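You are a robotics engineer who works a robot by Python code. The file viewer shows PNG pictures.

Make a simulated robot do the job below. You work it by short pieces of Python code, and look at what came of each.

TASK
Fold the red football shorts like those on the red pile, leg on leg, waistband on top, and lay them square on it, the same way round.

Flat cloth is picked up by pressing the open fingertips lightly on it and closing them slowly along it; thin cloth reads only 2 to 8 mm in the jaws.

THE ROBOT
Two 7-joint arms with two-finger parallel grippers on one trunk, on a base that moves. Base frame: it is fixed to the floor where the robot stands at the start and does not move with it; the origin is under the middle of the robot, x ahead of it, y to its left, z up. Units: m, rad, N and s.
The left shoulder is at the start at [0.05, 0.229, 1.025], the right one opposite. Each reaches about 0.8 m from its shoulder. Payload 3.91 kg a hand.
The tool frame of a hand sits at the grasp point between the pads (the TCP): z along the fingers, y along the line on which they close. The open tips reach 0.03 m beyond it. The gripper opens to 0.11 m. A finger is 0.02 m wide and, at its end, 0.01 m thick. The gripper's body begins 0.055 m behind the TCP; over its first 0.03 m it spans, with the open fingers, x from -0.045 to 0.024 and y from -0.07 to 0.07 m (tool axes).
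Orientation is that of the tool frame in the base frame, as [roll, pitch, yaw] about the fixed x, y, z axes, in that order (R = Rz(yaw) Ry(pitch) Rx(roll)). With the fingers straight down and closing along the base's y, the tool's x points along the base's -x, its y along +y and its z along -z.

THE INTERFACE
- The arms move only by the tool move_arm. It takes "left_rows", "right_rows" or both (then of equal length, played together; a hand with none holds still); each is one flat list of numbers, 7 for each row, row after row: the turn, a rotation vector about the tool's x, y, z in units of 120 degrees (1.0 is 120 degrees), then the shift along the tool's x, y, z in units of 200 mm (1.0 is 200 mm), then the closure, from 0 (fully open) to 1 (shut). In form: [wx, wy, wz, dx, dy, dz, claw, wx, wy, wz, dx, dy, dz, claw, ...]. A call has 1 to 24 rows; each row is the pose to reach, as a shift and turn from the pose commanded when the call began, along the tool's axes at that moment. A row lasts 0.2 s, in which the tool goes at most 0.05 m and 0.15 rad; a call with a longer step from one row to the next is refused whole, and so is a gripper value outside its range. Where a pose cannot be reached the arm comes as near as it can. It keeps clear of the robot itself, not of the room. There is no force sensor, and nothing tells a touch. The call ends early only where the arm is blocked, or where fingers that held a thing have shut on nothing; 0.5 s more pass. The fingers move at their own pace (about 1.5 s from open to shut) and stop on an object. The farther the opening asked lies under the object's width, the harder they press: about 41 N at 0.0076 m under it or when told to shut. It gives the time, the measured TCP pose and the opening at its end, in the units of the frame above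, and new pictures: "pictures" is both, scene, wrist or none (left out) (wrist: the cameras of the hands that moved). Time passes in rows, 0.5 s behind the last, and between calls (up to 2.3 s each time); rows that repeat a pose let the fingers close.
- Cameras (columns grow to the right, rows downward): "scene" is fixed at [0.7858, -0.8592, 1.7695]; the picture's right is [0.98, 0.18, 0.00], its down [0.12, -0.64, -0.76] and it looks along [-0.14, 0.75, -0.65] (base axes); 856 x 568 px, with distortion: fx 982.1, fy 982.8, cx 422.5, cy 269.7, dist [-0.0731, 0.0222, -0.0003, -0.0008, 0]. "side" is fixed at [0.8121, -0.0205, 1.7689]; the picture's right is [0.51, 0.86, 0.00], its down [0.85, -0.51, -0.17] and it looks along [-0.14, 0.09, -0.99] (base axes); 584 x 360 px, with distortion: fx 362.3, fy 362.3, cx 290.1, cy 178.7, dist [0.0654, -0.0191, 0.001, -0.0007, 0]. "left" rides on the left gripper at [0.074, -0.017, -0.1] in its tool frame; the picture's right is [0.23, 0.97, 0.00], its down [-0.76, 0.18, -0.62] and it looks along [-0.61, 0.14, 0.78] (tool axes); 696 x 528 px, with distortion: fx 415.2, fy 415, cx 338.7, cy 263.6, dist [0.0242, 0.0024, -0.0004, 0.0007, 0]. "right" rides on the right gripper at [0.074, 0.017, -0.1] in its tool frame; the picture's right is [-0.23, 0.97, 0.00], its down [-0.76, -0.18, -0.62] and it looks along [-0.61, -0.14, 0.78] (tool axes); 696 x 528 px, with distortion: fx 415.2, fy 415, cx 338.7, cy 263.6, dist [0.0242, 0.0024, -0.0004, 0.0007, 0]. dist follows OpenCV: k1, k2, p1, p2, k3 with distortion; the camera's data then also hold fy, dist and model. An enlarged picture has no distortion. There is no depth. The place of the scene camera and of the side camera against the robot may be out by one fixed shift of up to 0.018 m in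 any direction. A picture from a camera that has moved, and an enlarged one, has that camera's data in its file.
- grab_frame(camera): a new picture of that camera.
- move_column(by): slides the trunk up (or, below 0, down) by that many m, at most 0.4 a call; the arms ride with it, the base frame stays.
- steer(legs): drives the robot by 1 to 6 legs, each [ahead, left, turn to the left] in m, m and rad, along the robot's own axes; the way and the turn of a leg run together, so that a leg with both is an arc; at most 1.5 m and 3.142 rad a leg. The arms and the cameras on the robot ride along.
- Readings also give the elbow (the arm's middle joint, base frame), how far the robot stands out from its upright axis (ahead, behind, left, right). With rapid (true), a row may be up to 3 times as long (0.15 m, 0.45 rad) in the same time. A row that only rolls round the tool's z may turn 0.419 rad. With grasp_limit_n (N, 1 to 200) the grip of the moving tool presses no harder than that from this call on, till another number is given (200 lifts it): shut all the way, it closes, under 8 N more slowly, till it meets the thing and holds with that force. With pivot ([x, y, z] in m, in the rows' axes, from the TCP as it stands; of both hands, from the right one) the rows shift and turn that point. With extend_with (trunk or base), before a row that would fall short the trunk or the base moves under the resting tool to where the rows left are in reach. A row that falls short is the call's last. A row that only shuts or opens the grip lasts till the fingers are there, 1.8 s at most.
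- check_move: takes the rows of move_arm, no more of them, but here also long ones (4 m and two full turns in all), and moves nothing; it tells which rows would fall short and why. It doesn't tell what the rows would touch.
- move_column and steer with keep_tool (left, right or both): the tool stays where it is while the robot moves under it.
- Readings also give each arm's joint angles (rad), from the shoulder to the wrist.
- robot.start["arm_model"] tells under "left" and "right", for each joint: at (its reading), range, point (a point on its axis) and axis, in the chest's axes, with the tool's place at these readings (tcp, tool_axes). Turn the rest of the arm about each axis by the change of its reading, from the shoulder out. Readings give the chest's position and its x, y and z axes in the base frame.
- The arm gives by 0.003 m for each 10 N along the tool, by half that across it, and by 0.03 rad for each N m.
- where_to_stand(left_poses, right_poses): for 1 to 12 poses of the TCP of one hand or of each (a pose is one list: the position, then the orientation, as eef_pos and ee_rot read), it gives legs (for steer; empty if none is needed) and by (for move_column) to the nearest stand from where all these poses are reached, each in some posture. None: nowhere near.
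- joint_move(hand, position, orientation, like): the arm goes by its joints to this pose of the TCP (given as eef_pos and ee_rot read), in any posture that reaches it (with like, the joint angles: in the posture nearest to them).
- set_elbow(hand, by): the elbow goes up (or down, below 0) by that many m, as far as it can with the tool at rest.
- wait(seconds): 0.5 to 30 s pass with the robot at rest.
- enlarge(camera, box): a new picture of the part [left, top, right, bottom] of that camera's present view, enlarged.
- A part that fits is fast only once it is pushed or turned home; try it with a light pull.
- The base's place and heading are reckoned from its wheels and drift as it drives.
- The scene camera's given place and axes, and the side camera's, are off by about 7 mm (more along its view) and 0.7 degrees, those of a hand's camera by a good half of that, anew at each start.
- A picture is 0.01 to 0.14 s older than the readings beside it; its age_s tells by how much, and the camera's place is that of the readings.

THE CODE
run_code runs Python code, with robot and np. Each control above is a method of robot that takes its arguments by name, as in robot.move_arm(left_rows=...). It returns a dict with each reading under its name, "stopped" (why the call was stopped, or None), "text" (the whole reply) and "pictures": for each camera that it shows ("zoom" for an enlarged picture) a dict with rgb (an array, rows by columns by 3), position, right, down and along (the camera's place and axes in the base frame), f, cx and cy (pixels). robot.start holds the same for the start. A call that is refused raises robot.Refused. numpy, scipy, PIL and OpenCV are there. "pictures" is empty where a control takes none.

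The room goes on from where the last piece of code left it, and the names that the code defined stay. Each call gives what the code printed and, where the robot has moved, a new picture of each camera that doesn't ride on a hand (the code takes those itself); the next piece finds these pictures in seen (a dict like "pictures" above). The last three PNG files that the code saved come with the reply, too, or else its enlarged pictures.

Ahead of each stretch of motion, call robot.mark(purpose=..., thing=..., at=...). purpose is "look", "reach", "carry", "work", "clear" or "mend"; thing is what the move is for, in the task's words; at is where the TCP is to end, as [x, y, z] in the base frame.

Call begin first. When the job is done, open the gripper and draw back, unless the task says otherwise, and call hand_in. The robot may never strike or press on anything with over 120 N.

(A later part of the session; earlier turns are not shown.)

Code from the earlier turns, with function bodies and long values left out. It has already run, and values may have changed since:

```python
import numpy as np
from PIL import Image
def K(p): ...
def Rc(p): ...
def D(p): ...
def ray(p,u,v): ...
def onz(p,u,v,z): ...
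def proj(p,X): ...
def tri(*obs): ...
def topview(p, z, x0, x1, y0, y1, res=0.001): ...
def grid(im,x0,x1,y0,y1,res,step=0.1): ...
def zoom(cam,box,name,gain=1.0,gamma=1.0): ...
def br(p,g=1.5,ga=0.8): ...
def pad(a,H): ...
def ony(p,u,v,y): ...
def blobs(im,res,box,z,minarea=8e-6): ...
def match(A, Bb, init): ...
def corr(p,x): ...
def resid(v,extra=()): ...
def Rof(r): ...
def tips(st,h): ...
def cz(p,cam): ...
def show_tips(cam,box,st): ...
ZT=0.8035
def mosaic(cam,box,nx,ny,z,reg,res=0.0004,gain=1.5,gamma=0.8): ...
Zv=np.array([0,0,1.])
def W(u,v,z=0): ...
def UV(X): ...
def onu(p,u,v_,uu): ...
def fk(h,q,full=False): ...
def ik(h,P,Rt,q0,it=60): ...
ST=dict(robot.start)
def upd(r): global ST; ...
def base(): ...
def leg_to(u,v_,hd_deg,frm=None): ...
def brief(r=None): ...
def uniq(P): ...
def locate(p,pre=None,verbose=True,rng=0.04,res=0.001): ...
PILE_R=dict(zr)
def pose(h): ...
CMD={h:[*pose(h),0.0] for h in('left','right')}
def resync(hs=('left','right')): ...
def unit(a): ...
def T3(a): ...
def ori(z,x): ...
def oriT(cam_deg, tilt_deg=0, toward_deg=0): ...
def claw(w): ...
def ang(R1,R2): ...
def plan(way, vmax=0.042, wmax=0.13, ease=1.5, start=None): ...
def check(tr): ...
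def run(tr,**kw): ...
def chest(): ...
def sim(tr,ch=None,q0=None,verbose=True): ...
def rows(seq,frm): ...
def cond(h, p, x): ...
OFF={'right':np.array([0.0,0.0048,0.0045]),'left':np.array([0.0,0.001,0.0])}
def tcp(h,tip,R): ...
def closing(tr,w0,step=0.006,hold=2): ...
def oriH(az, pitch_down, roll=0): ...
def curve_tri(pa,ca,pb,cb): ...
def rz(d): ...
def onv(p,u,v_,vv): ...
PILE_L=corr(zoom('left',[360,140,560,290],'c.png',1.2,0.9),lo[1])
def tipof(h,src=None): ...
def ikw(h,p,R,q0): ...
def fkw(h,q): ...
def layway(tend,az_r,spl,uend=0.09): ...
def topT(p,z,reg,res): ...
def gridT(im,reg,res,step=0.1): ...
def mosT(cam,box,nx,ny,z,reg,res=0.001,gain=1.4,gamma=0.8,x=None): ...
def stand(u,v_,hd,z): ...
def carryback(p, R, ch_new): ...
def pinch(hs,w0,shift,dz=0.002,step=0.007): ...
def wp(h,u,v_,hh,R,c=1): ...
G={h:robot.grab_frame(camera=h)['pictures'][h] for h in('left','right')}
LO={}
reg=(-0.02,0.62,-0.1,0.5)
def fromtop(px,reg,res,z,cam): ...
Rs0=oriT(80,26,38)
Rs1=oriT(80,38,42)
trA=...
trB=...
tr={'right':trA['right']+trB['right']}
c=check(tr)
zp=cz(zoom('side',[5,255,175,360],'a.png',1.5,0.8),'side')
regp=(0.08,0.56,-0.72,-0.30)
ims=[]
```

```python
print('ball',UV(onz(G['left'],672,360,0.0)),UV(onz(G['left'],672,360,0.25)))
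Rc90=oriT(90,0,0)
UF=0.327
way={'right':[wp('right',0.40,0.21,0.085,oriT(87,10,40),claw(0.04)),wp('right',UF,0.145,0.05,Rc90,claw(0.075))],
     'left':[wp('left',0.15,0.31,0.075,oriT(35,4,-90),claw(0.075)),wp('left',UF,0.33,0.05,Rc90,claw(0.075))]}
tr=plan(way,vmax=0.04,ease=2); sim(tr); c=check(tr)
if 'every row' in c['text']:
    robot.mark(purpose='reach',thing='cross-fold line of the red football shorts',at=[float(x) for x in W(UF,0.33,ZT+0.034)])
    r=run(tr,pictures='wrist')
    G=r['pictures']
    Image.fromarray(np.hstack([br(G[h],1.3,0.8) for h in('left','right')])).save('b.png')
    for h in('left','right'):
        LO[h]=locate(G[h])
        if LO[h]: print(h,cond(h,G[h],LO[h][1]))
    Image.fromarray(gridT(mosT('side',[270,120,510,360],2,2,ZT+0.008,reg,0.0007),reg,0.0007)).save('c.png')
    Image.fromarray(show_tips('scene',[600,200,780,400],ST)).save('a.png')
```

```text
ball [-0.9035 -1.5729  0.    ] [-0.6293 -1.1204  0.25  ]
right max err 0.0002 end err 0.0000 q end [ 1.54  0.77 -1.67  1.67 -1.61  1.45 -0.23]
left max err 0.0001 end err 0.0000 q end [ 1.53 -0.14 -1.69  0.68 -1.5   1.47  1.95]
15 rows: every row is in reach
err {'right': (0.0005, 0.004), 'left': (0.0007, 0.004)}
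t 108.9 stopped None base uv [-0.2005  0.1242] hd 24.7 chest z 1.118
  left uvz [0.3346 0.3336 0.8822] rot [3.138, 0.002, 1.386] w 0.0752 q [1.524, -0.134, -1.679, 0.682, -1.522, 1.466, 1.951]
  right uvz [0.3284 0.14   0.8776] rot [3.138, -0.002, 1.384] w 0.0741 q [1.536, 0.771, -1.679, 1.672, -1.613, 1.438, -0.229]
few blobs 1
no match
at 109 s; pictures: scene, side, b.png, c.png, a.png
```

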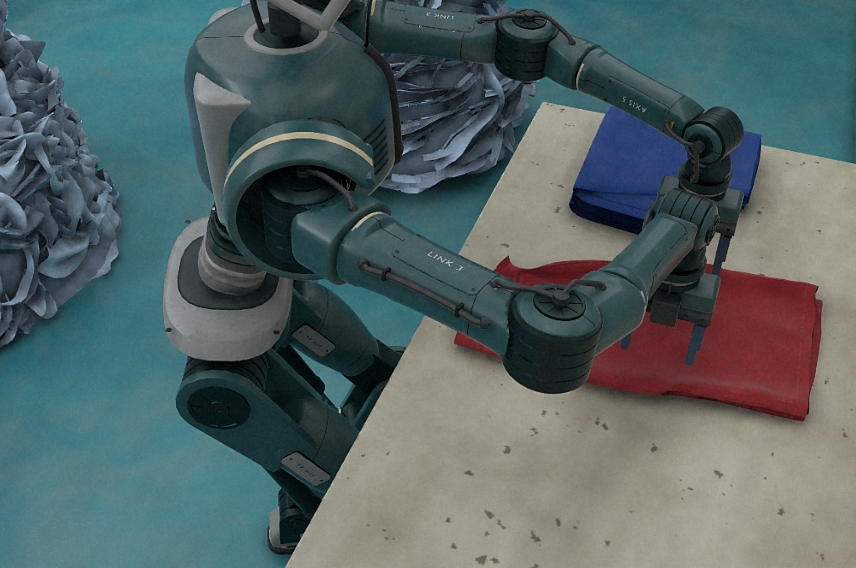

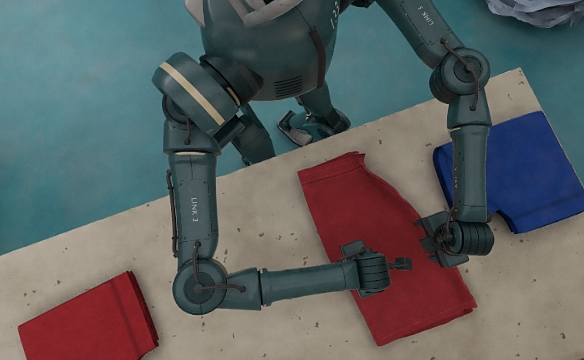

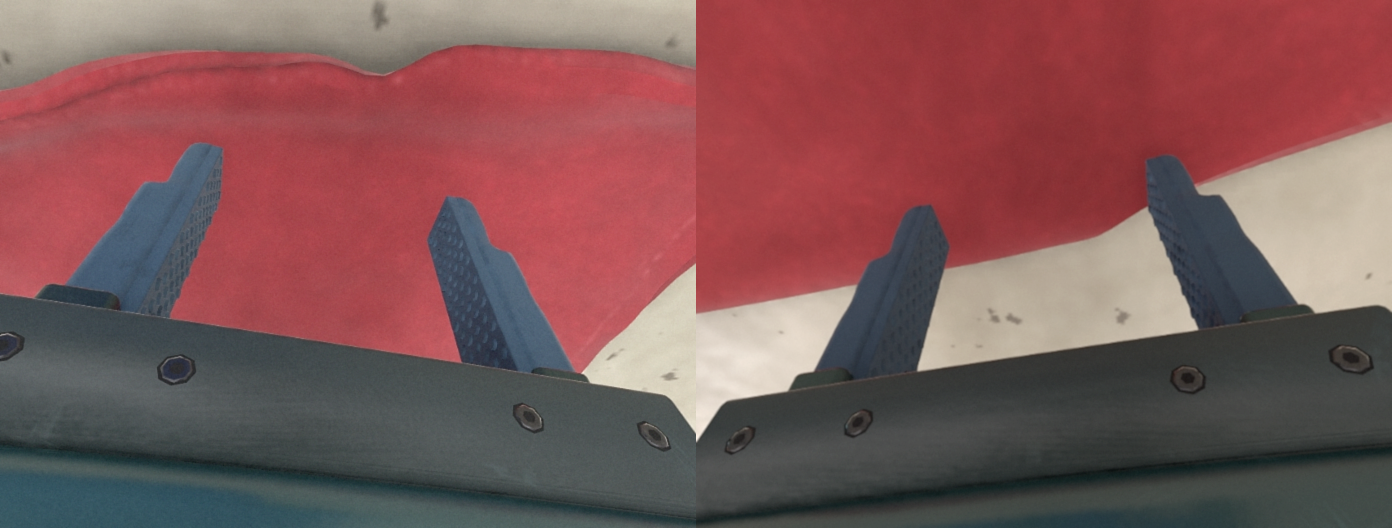

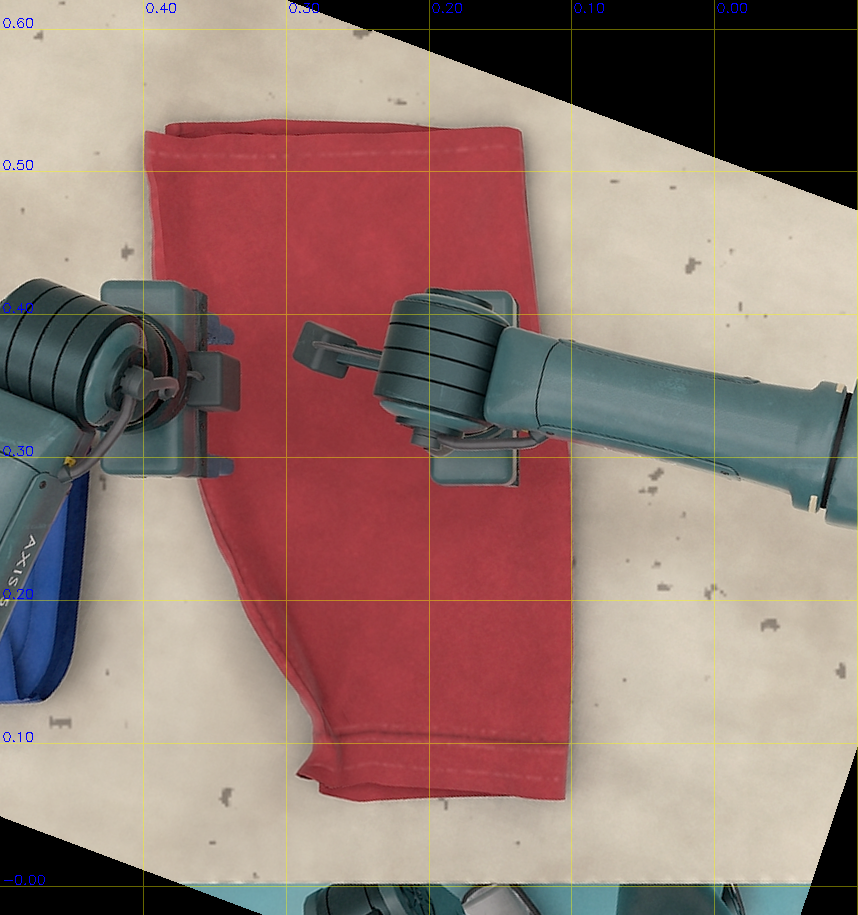

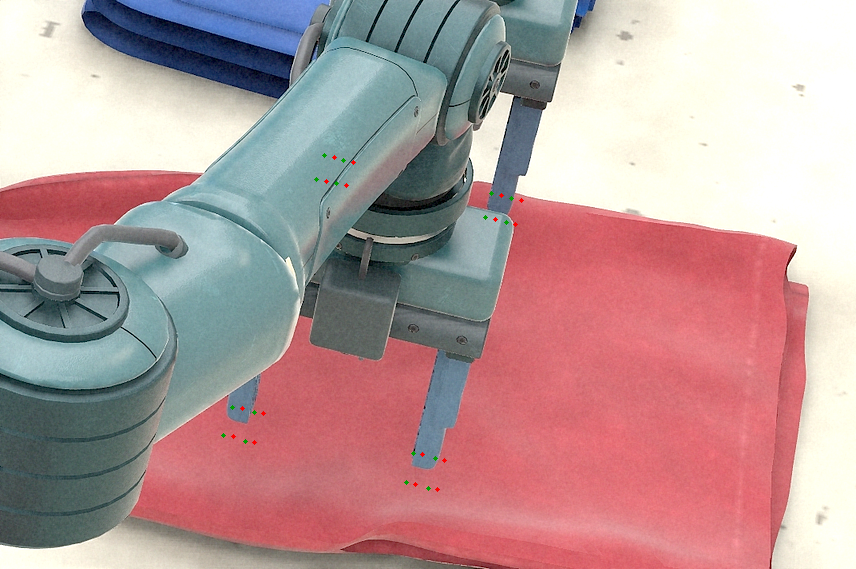

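```python
OFF['left']=np.array([-0.001,-0.001,0.001]); OFF['right']=np.array([0.0005,0.0055,0.0055])
way={'right':[wp('right',UF,0.146,0.002,Rc90,claw(0.075))],'left':[wp('left',UF,0.329,0.002,Rc90,claw(0.075))]}
tr=plan(way,vmax=0.016,ease=2)
r=run(tr,pictures='wrist')
for h in tr: print(h,pose(h)[0]-CMD[h][0])
Image.fromarray(np.hstack([br(r['pictures'][h],1.3,0.8) for h in('left','right')])).save('b.png')
```

```text
err {'right': (0.0024, 0.007), 'left': (0.0016, 0.004)}
t 110.4 stopped None base uv [-0.2006  0.1242] hd 24.7 chest z 1.1145
  left uvz [0.3279 0.3312 0.8358] rot [3.138, 0.0, 1.386] w 0.0752 q [1.461, -0.131, -1.735, 0.695, -1.525, 1.389, 1.965]
  right uvz [0.3277 0.1408 0.8324] rot [3.136, -0.004, 1.384] w 0.0739 q [1.497, 0.749, -1.761, 1.641, -1.646, 1.332, -0.225]
right [0.0003 0.0002 0.0024]
left [0.0003 0.001  0.0013]
at 110 s; pictures: scene, side, b.png
```

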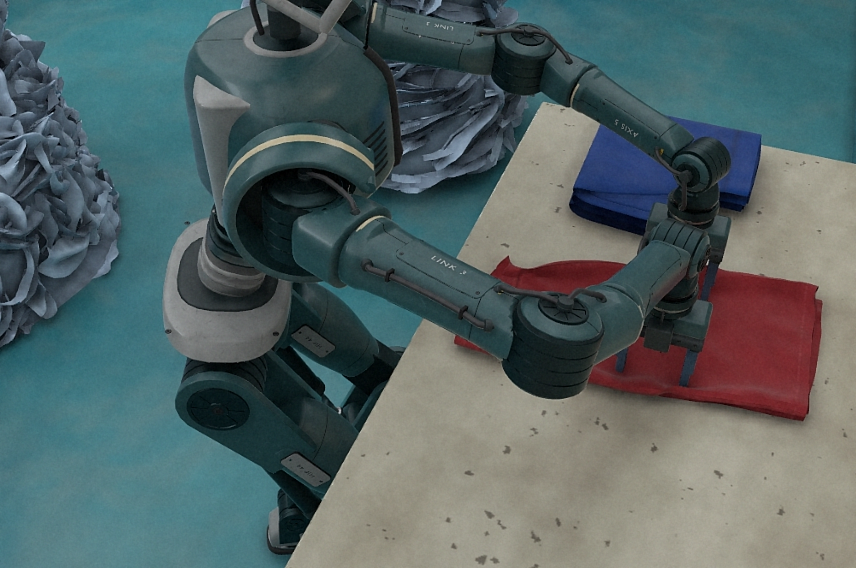

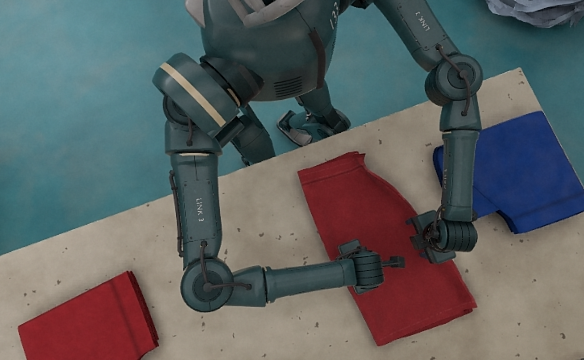

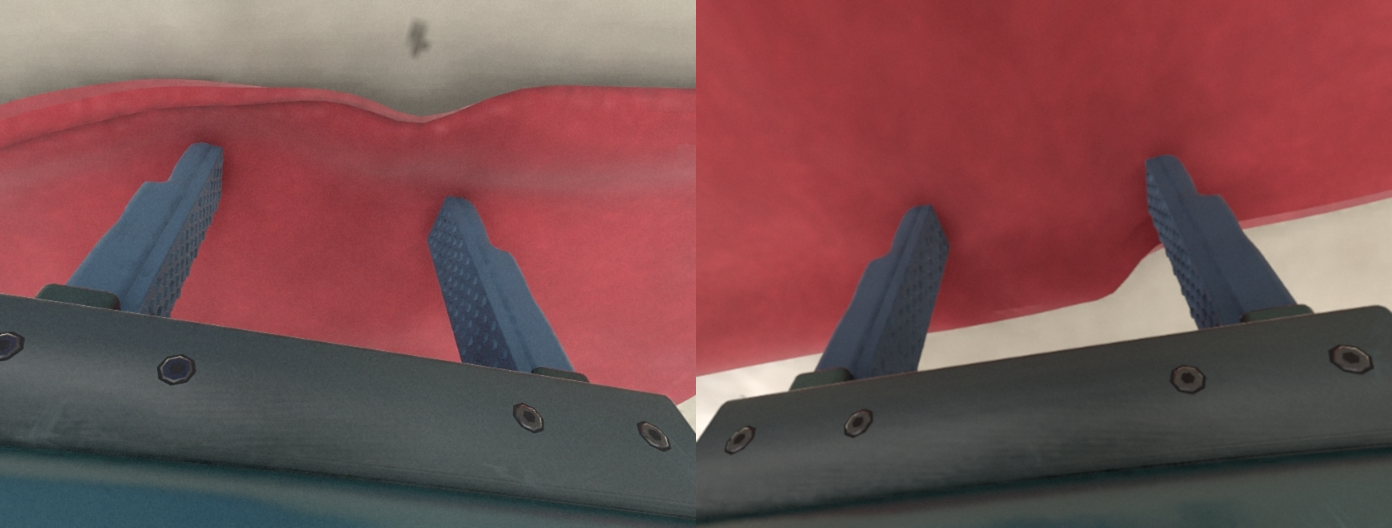

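```python
tr={}
for h in('left','right'):
    p,R,_=CMD[h]; p=p-Zv*(0.001 if h=='left' else 0)
    tr[h]=[(p,R,claw(w)) for w in (0.06,0.045,0.03,0.016,0.0)]
robot.mark(purpose='work',thing='red football shorts: pinch the cross fold',at=[float(x) for x in tr['left'][-1][0]])
r=run(tr,pictures='wrist')
for h in tr: print(h,pose(h)[0]-CMD[h][0])
Image.fromarray(np.hstack([br(r['pictures'][h],1.5,0.8) for h in('left','right')])).save('b.png')
zoom('scene',[570,310,770,430],'a.png',1.8,0.75)
Image.fromarray(gridT(mosT('side',[270,120,510,360],2,2,ZT+0.008,reg,0.0007),reg,0.0007)).save('c.png')
```

```text
err {'left': (0.0034, 0.009), 'right': (0.0028, 0.007)}
t 113.9 stopped None base uv [-0.2005  0.1242] hd 24.7 chest z 1.1143
  left uvz [0.327  0.3291 0.8366] rot [3.135, 0.003, 1.381] w 0.0055 q [1.463, -0.126, -1.733, 0.712, -1.525, 1.386, 1.97]
  right uvz [0.3275 0.1415 0.8326] rot [3.135, -0.002, 1.388] w 0.0105 q [1.497, 0.745, -1.759, 1.641, -1.649, 1.335, -0.227]
left [-0.0009 -0.0009  0.0031]
right [0.0002 0.001  0.0026]
at 114 s; pictures: scene, side, b.png, a.png, c.png
```

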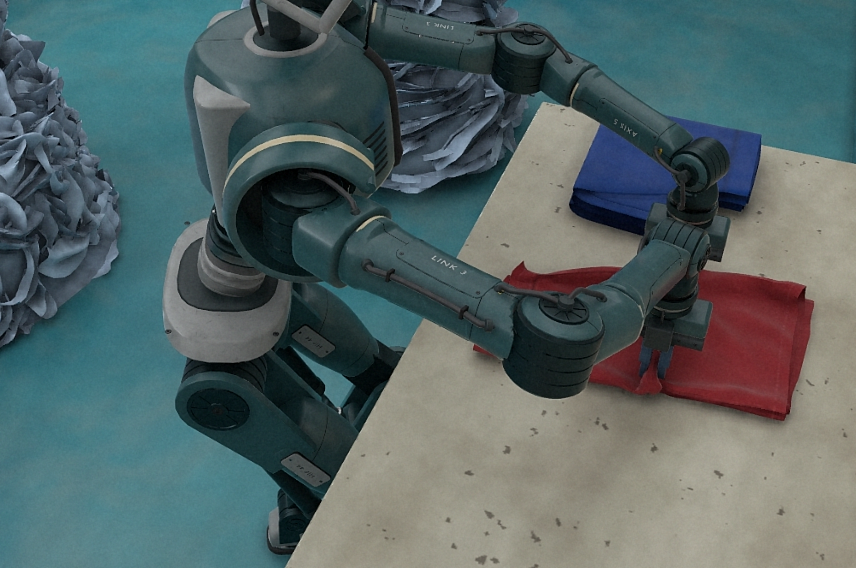

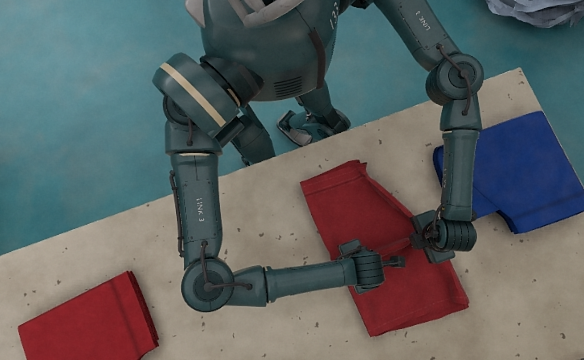

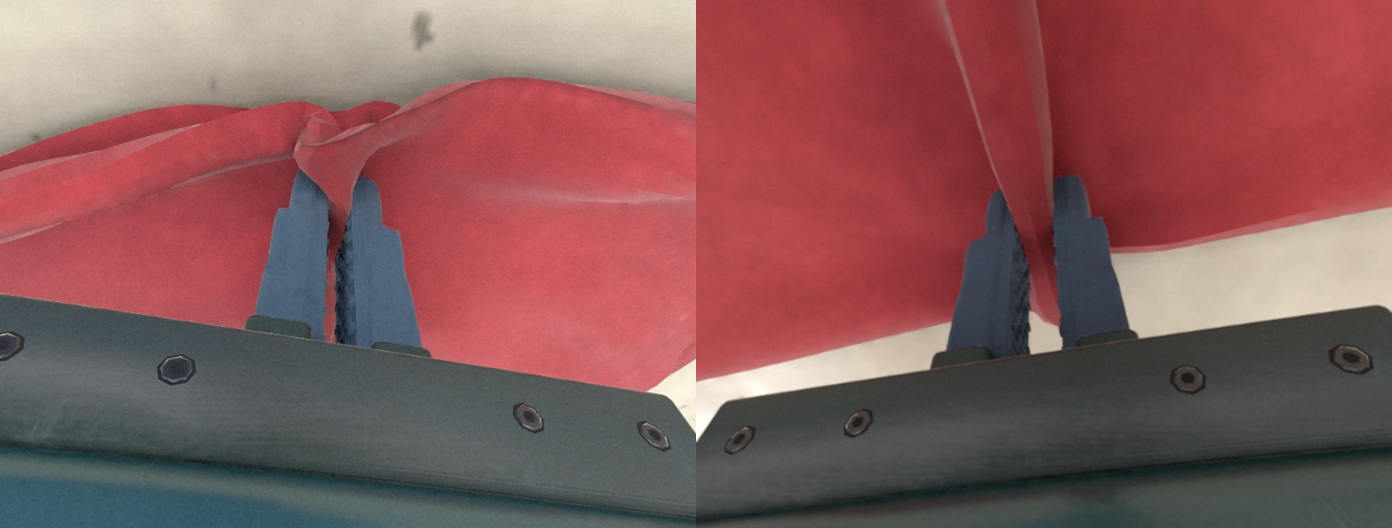

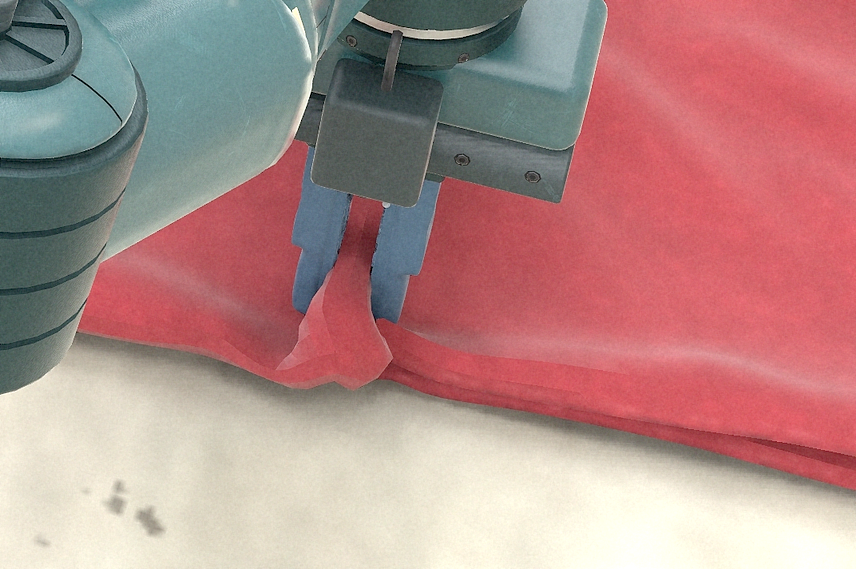

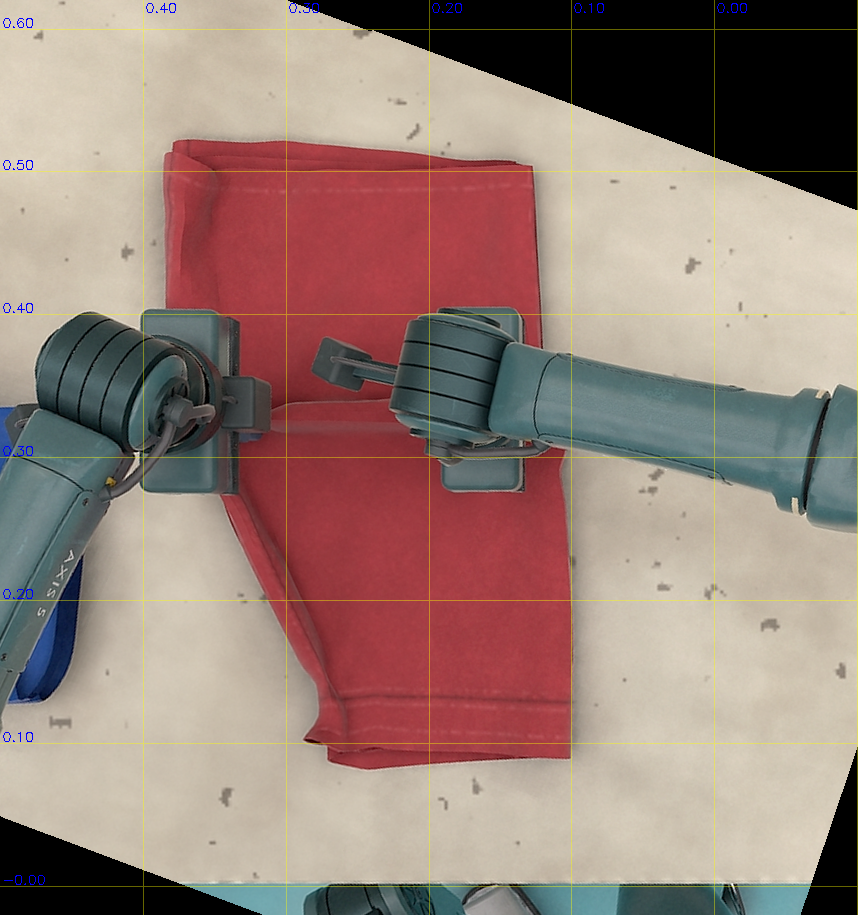

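```python
zoom('left',[230,60,450,240],'a.png',1.9,0.7)
zoom('left',[290,150,400,350],'b.png',1.9,0.7)
zoom('right',[280,150,400,350],'c.png',1.9,0.7)
```

```text
at 114 s; pictures: a.png, b.png, c.png
```

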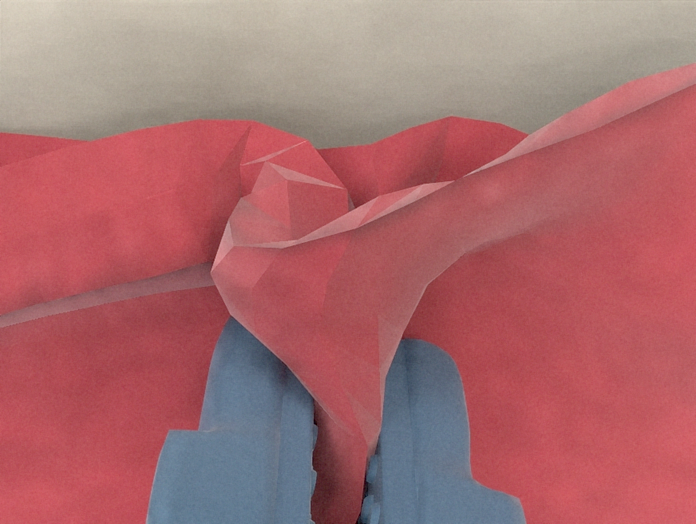

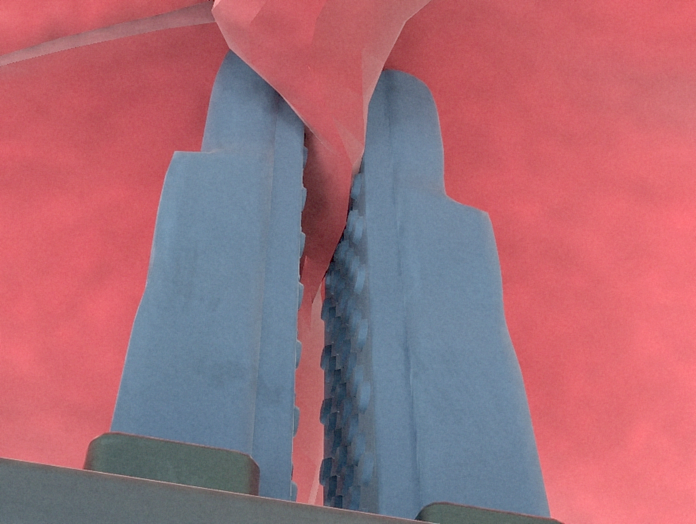

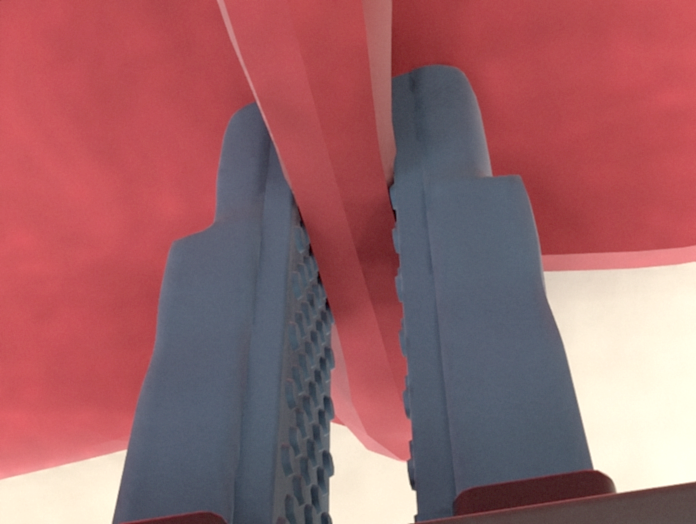

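```python
way={'right':[wp('right',UF-0.003,0.146,0.06,Rc90)],'left':[wp('left',UF-0.003,0.330,0.06,Rc90)]}
tr=plan(way,vmax=0.018,ease=2)
robot.mark(purpose='work',thing='red football shorts: lift by the cross fold',at=[float(x) for x in W(0.27,0.33,ZT+0.33)])
r=run(tr,pictures='wrist')
Image.fromarray(np.hstack([br(r['pictures'][h],1.5,0.8) for h in('left','right')])).save('b.png')
zoom('scene',[560,240,830,430],'a.png',1.8,0.75)
Image.fromarray(gridT(mosT('side',[270,120,510,360],2,2,ZT+0.008,reg,0.0007),reg,0.0007)).save('c.png')
```

```text
err {'right': (0.0016, 0.004), 'left': (0.0016, 0.007)}
t 115.6 stopped None base uv [-0.2005  0.1242] hd 24.7 chest z 1.1142
  left uvz [0.3241 0.3299 0.8917] rot [3.138, 0.005, 1.382] w 0.005 q [1.56, -0.084, -1.695, 0.803, -1.491, 1.471, 2.012]
  right uvz [0.3244 0.142  0.8874] rot [3.138, 0.0, 1.387] w 0.0103 q [1.585, 0.77, -1.705, 1.691, -1.578, 1.445, -0.215]
at 116 s; pictures: scene, side, b.png, a.png, c.png
```

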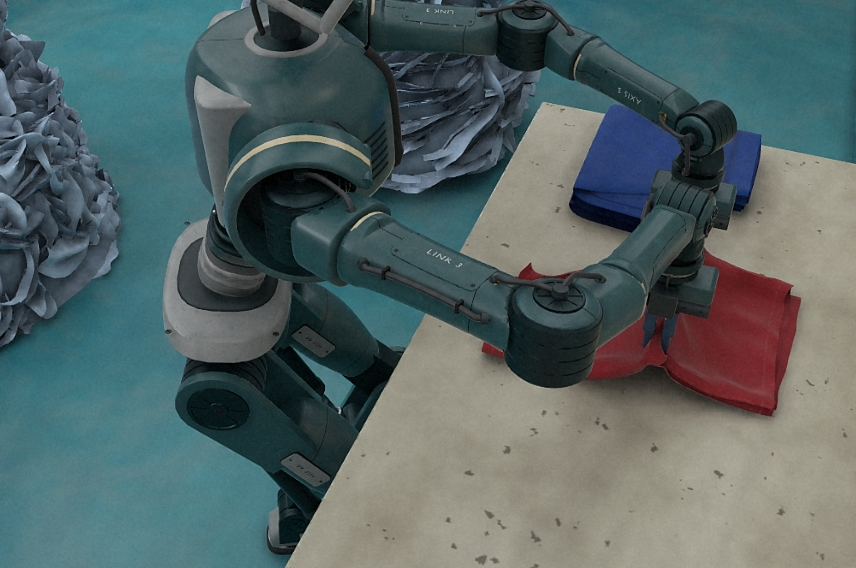

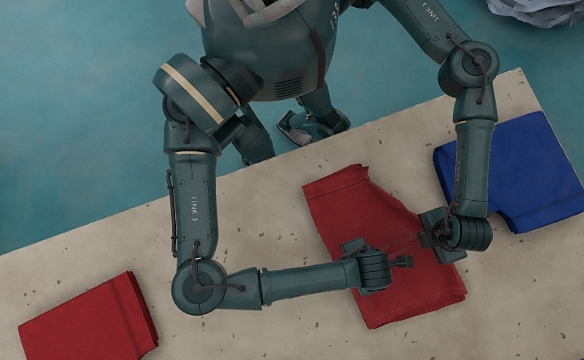

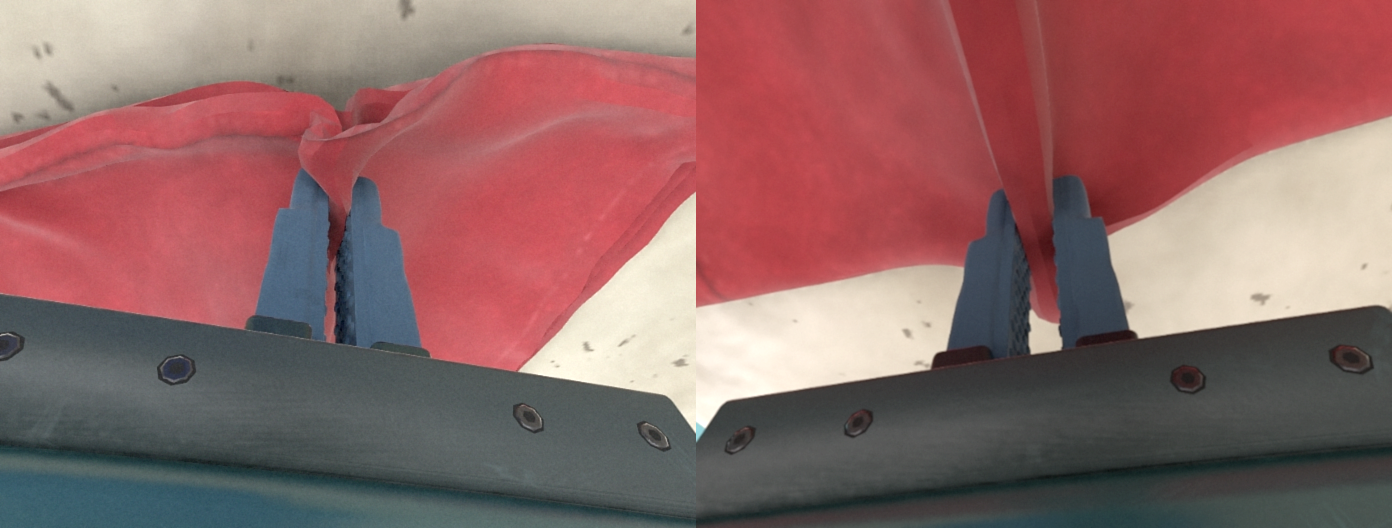

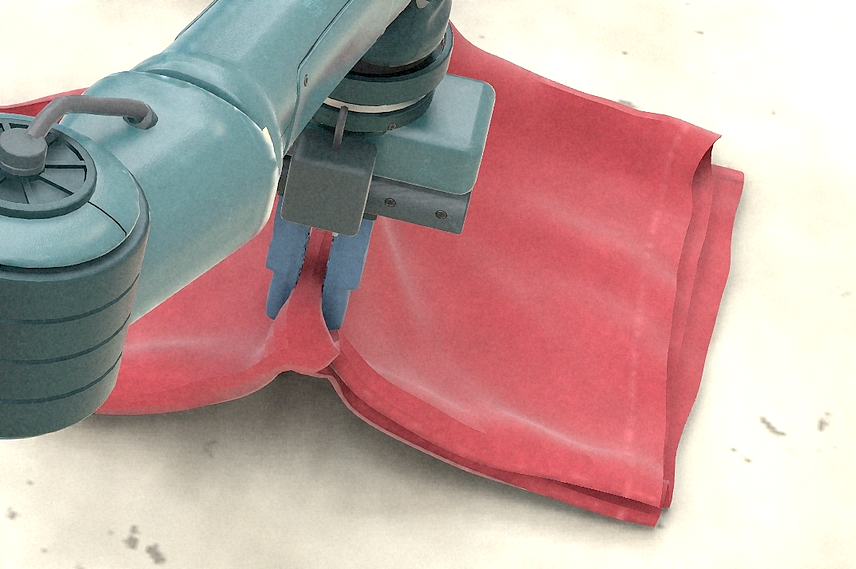

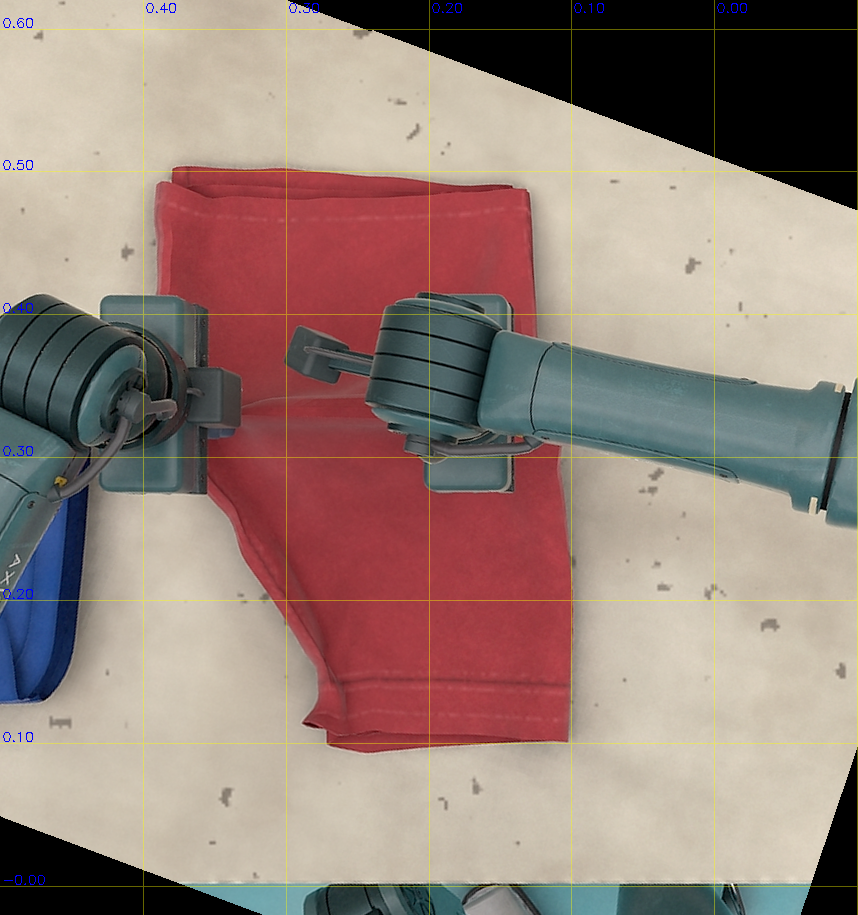

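```python
SEP=0.1855
def pair(cu,cv,az,hh,c=1,tilt=0,toward=0):
    a=np.radians(az); d=np.array([np.cos(a),np.sin(a)])*SEP/2; R=oriT(az,tilt,toward)
    return wp('right',cu-d[0],cv-d[1],hh,R,c),wp('left',cu+d[0],cv+d[1],hh,R,c)
def pairs(L):
    ps=[pair(*l) for l in L]; return {'right':[p[0] for p in ps],'left':[p[1] for p in ps]}
print(UV(tipof('left',pose('left'))),UV(tipof('right',pose('right'))))
tr=plan(pairs([(0.30,0.238,90,0.16),(0.262,0.24,88,0.26),(0.228,0.247,70,0.31),(0.205,0.25,50,0.325)]),vmax=0.028,wmax=0.08,ease=3); sim(tr); c=check(tr)
if 'every row' in c['text']:
    r=run(tr,pictures='wrist')
    Image.fromarray(np.hstack([br(r['pictures'][h],1.5,0.8) for h in('left','right')])).save('b.png')
    zoom('scene',[480,80,760,350],'a.png',1.8,0.75)
```

```text
[0.3234 0.3286 0.8627] [0.3239 0.1475 0.8629]
right max err 0.0001 end err 0.0000 q end [ 2.18  0.59 -1.49  1.9  -0.94  1.78  0.96]
left max err 0.0002 end err 0.0000 q end [ 1.98 -0.02 -1.44  0.89 -1.31  1.92  1.41]
19 rows: every row is in reach
err {'right': (0.0022, 0.004), 'left': (0.0013, 0.01)}
t 120.0 stopped None base uv [-0.2005  0.1242] hd 24.7 chest z 1.1138
  left uvz [0.2645 0.3214 1.157 ] rot [-3.141, 0.009, 0.684] w 0.005 q [2.012, -0.014, -1.506, 0.885, -1.244, 1.888, 1.401]
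  right uvz [0.1478 0.1742 1.1521] rot [-3.138, -0.002, 0.688] w 0.0095 q [2.234, 0.597, -1.559, 1.899, -0.92, 1.74, 0.929]
at 121 s; pictures: scene, side, b.png, a.png
```

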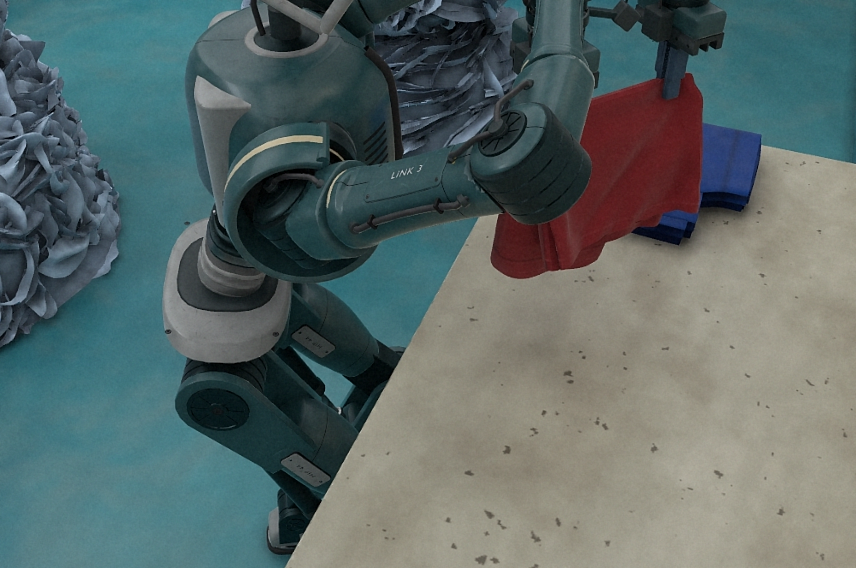

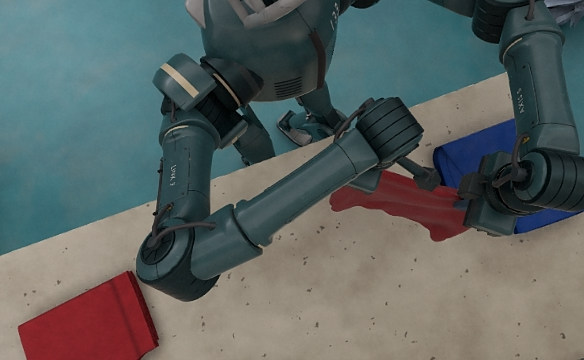

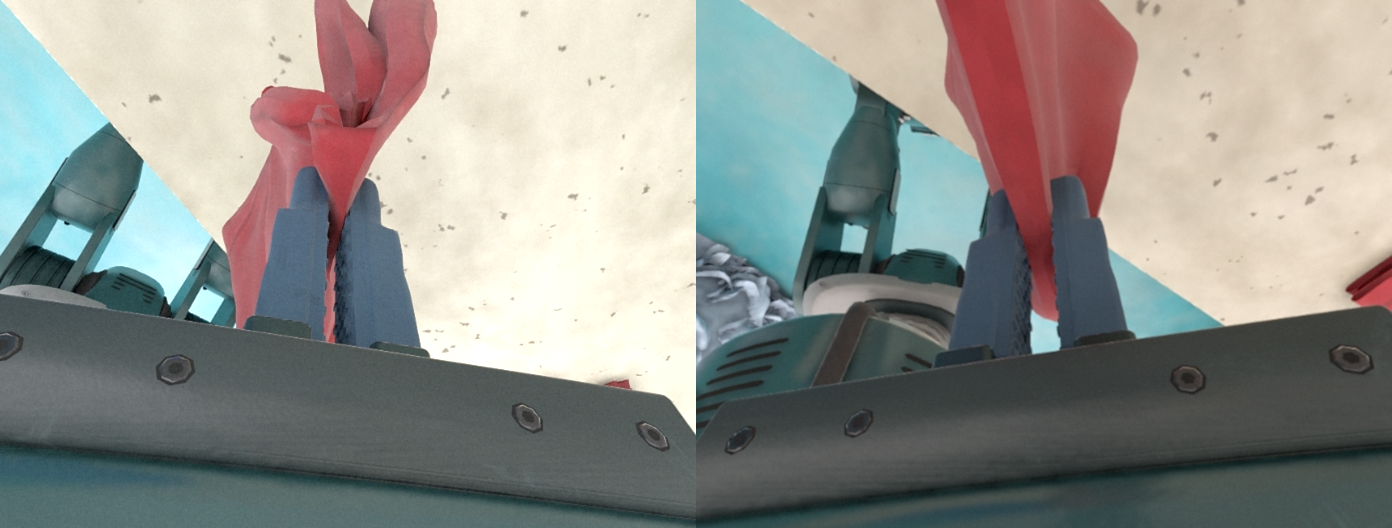

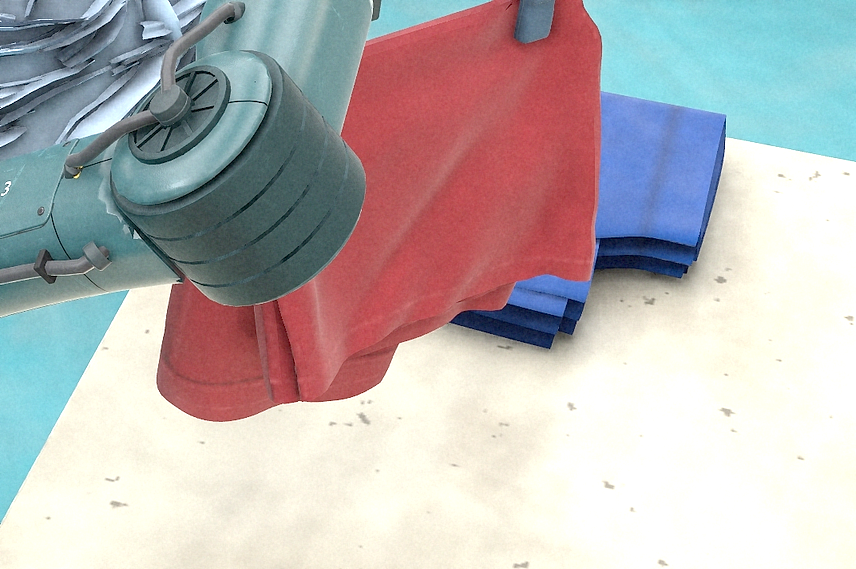

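```python
P0p=np.array([0.150,-0.371]); aP=np.radians(5.7); es=np.array([np.sin(aP),-np.cos(aP)]); et=np.array([np.cos(aP),np.sin(aP)]); HP=0.028
def pilepair(s,hh,c=1,tilt=0,toward=0,t0=0.043):
    cc=P0p+s*es+(t0+SEP/2)*et; return (cc[0],cc[1],5.7,HP+hh,c,tilt,toward)
LAY=[(-0.03,0.262),(0.005,0.215),(0.05,0.168),(0.125,0.108),(0.19,0.052),(0.232,0.018)]
def equiv(s1,s2,lay=LAY):
    zc=ST['chest position'][2]; c0,R0=chest(); c1,R1=stand(*s1,zc); way={'right':[],'left':[]}
    held={h:(c1+R1@R0.T@(CMD[h][0]-c0),R1@R0.T@CMD[h][1]) for h in way}
    print('lands',{h:UV(held[h][0]) for h in held})
    for f in (0.5,1):
        sN=stand(*(np.array(s1)*(1-f)+np.array(s2)*f),zc)
        for h in way: way[h].append((*carryback(*held[h],sN),1))
    L=pairs([pilepair(*l) for l in lay])
    for h in way: way[h]+=[(*carryback(p,R,sN),1) for p,R,_ in L[h]]
    return plan(way,vmax=0.04)
for s1,s2 in [((-0.19,-0.20,-5),(-0.19,-0.39,-22)),((-0.19,-0.24,0),(-0.185,-0.42,-15))]:
    tr=equiv(s1,s2); sim(tr); check(tr)
```

```text
lands {'right': array([ 0.134 , -0.3307,  1.1531]), 'left': array([ 0.312 , -0.2618,  1.1577])}
right max err 0.0000 end err 0.0000 q end [ 1.81  0.29 -2.05  1.62 -1.34  1.17  0.75]
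left max err 0.0002 end err 0.0001 q end [ 1.55 -0.05 -1.77  0.54 -1.41  1.45  1.06]
23 rows: every row is in reach
lands {'right': array([ 0.1442, -0.342 ,  1.1531]), 'left': array([ 0.3154, -0.2578,  1.1577])}
right max err 0.0000 end err 0.0000 q end [ 1.85  0.38 -2.08  1.77 -1.37  1.14  0.91]
left max err 0.0001 end err 0.0001 q end [ 1.52 -0.18 -1.72  0.43 -1.46  1.47  0.97]
23 rows: every row is in reach
at 123 s; pictures: scene, side
```

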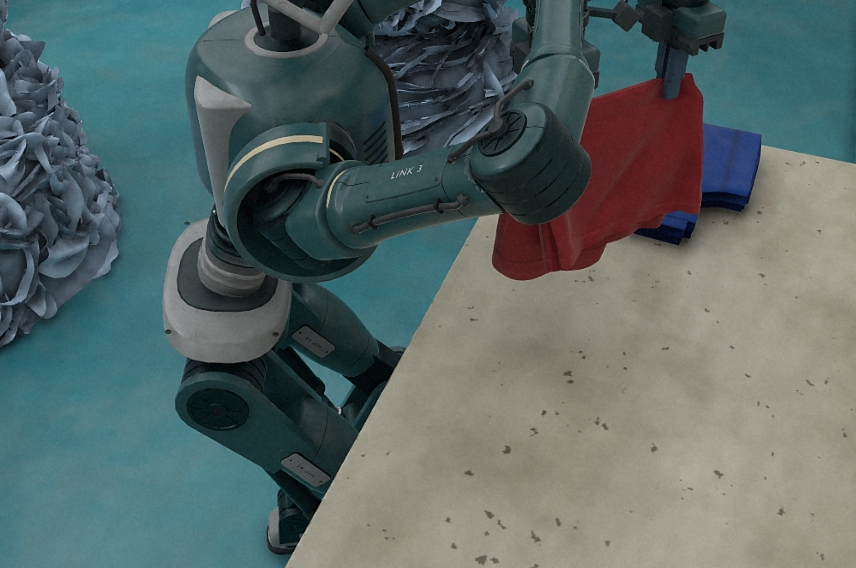

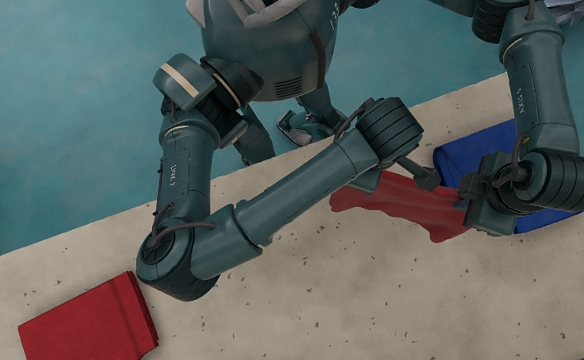

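```python
robot.mark(purpose='carry',thing='folded red football shorts to the red pile',at=[float(x) for x in W(0.40,-0.58,ZT+0.08)])
r=upd(robot.steer(legs=[leg_to(-0.19,-0.20,-5)])); brief(); resync()
G={h:robot.grab_frame(camera=h)['pictures'][h] for h in('left','right')}
Image.fromarray(np.hstack([br(G[h],1.3,0.8) for h in('left','right')])).save('b.png')
```

```text
t 127.1 stopped None base uv [-0.1902 -0.1998] hd -4.9 chest z 1.1141
  left uvz [ 0.3108 -0.2652  1.1567] rot [-3.141, 0.009, 0.161] w 0.005 q [2.012, -0.014, -1.506, 0.887, -1.243, 1.888, 1.401]
  right uvz [ 0.1356 -0.3341  1.1515] rot [-3.138, -0.001, 0.164] w 0.0082 q [2.234, 0.597, -1.559, 1.902, -0.92, 1.738, 0.93]
at 127 s; pictures: scene, side, b.png
```

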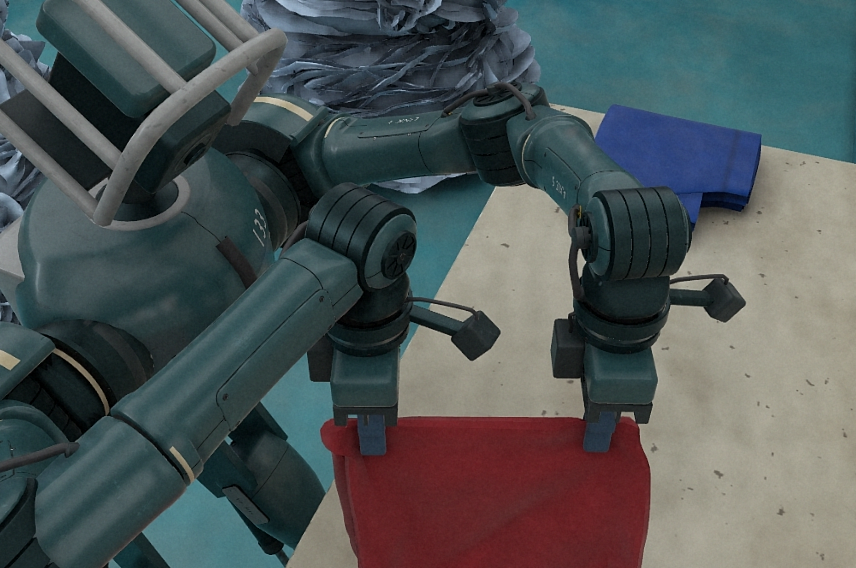

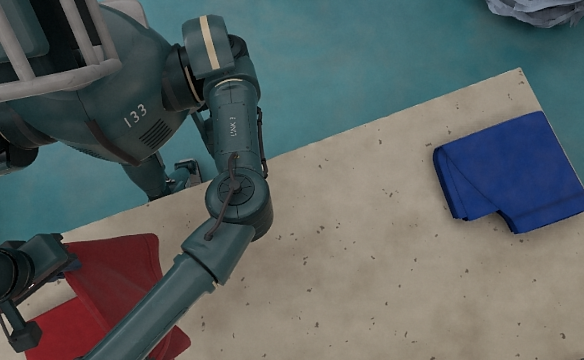

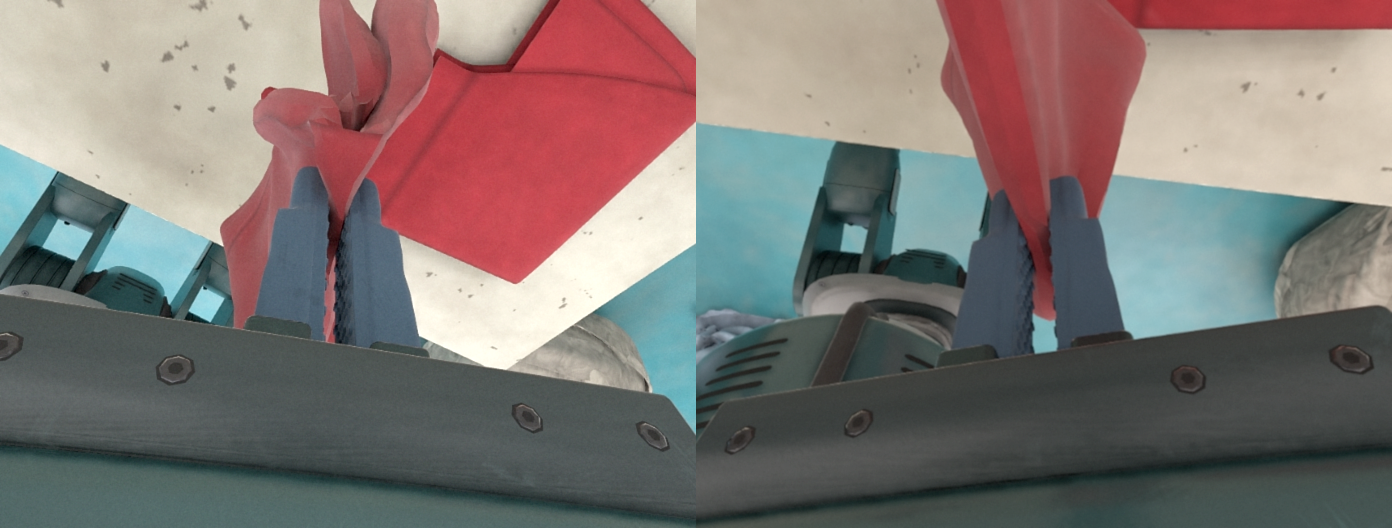

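```python
print('ball',[UV(onz(G['right'],582,280,z)) for z in(0,0.25,0.5)])
bl=UV(onz(G['right'],582,280,0.3))
if bl[1]<-0.8:
    r=upd(robot.steer(legs=[leg_to(-0.19,-0.39,-22)],keep_tool='both')); brief(); resync()
    G={h:robot.grab_frame(camera=h)['pictures'][h] for h in('left','right')}
    Image.fromarray(np.hstack([br(G[h],1.3,0.8) for h in('left','right')])).save('b.png')
    for h in('left','right'):
        LO[h]=locate(G[h])
        if LO[h]: print(h,cond(h,G[h],LO[h][1]))
```

```text
ball [array([-0.7419, -1.3969,  0.    ]), array([-0.5517, -1.1828,  0.25  ]), array([-0.3615, -0.9686,  0.5   ])]
t 134.4 stopped None base uv [-0.1894 -0.3993] hd -22.6 chest z 1.1135
  left uvz [ 0.3098 -0.2728  1.1557] rot [-3.136, 0.016, 0.159] w 0.005 q [2.128, 0.99, -1.564, 1.653, -1.187, 2.014, 1.485]
  right uvz [ 0.1364 -0.3412  1.1505] rot [-3.14, -0.009, 0.159] w 0.0082 q [2.258, -0.29, -1.471, 1.246, -0.918, 1.66, 0.873]
n 17 of 34 err mm 0.18 x [-0.0038  0.0012  0.0009 -0.008   0.0007 -0.0005] sd [0.0025 0.0017 0.0021 0.0027 0.0059 0.0016]
left [-0.0039  0.0005  0.0012]
n 9 of 10 err mm 0.15 x [ 0.0012  0.0085  0.0037 -0.0017  0.0013  0.0118] sd [0.0034 0.0026 0.0012 0.0043 0.0076 0.0016]
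right [0.001  0.0074 0.0038]
at 135 s; pictures: scene, side, b.png
```

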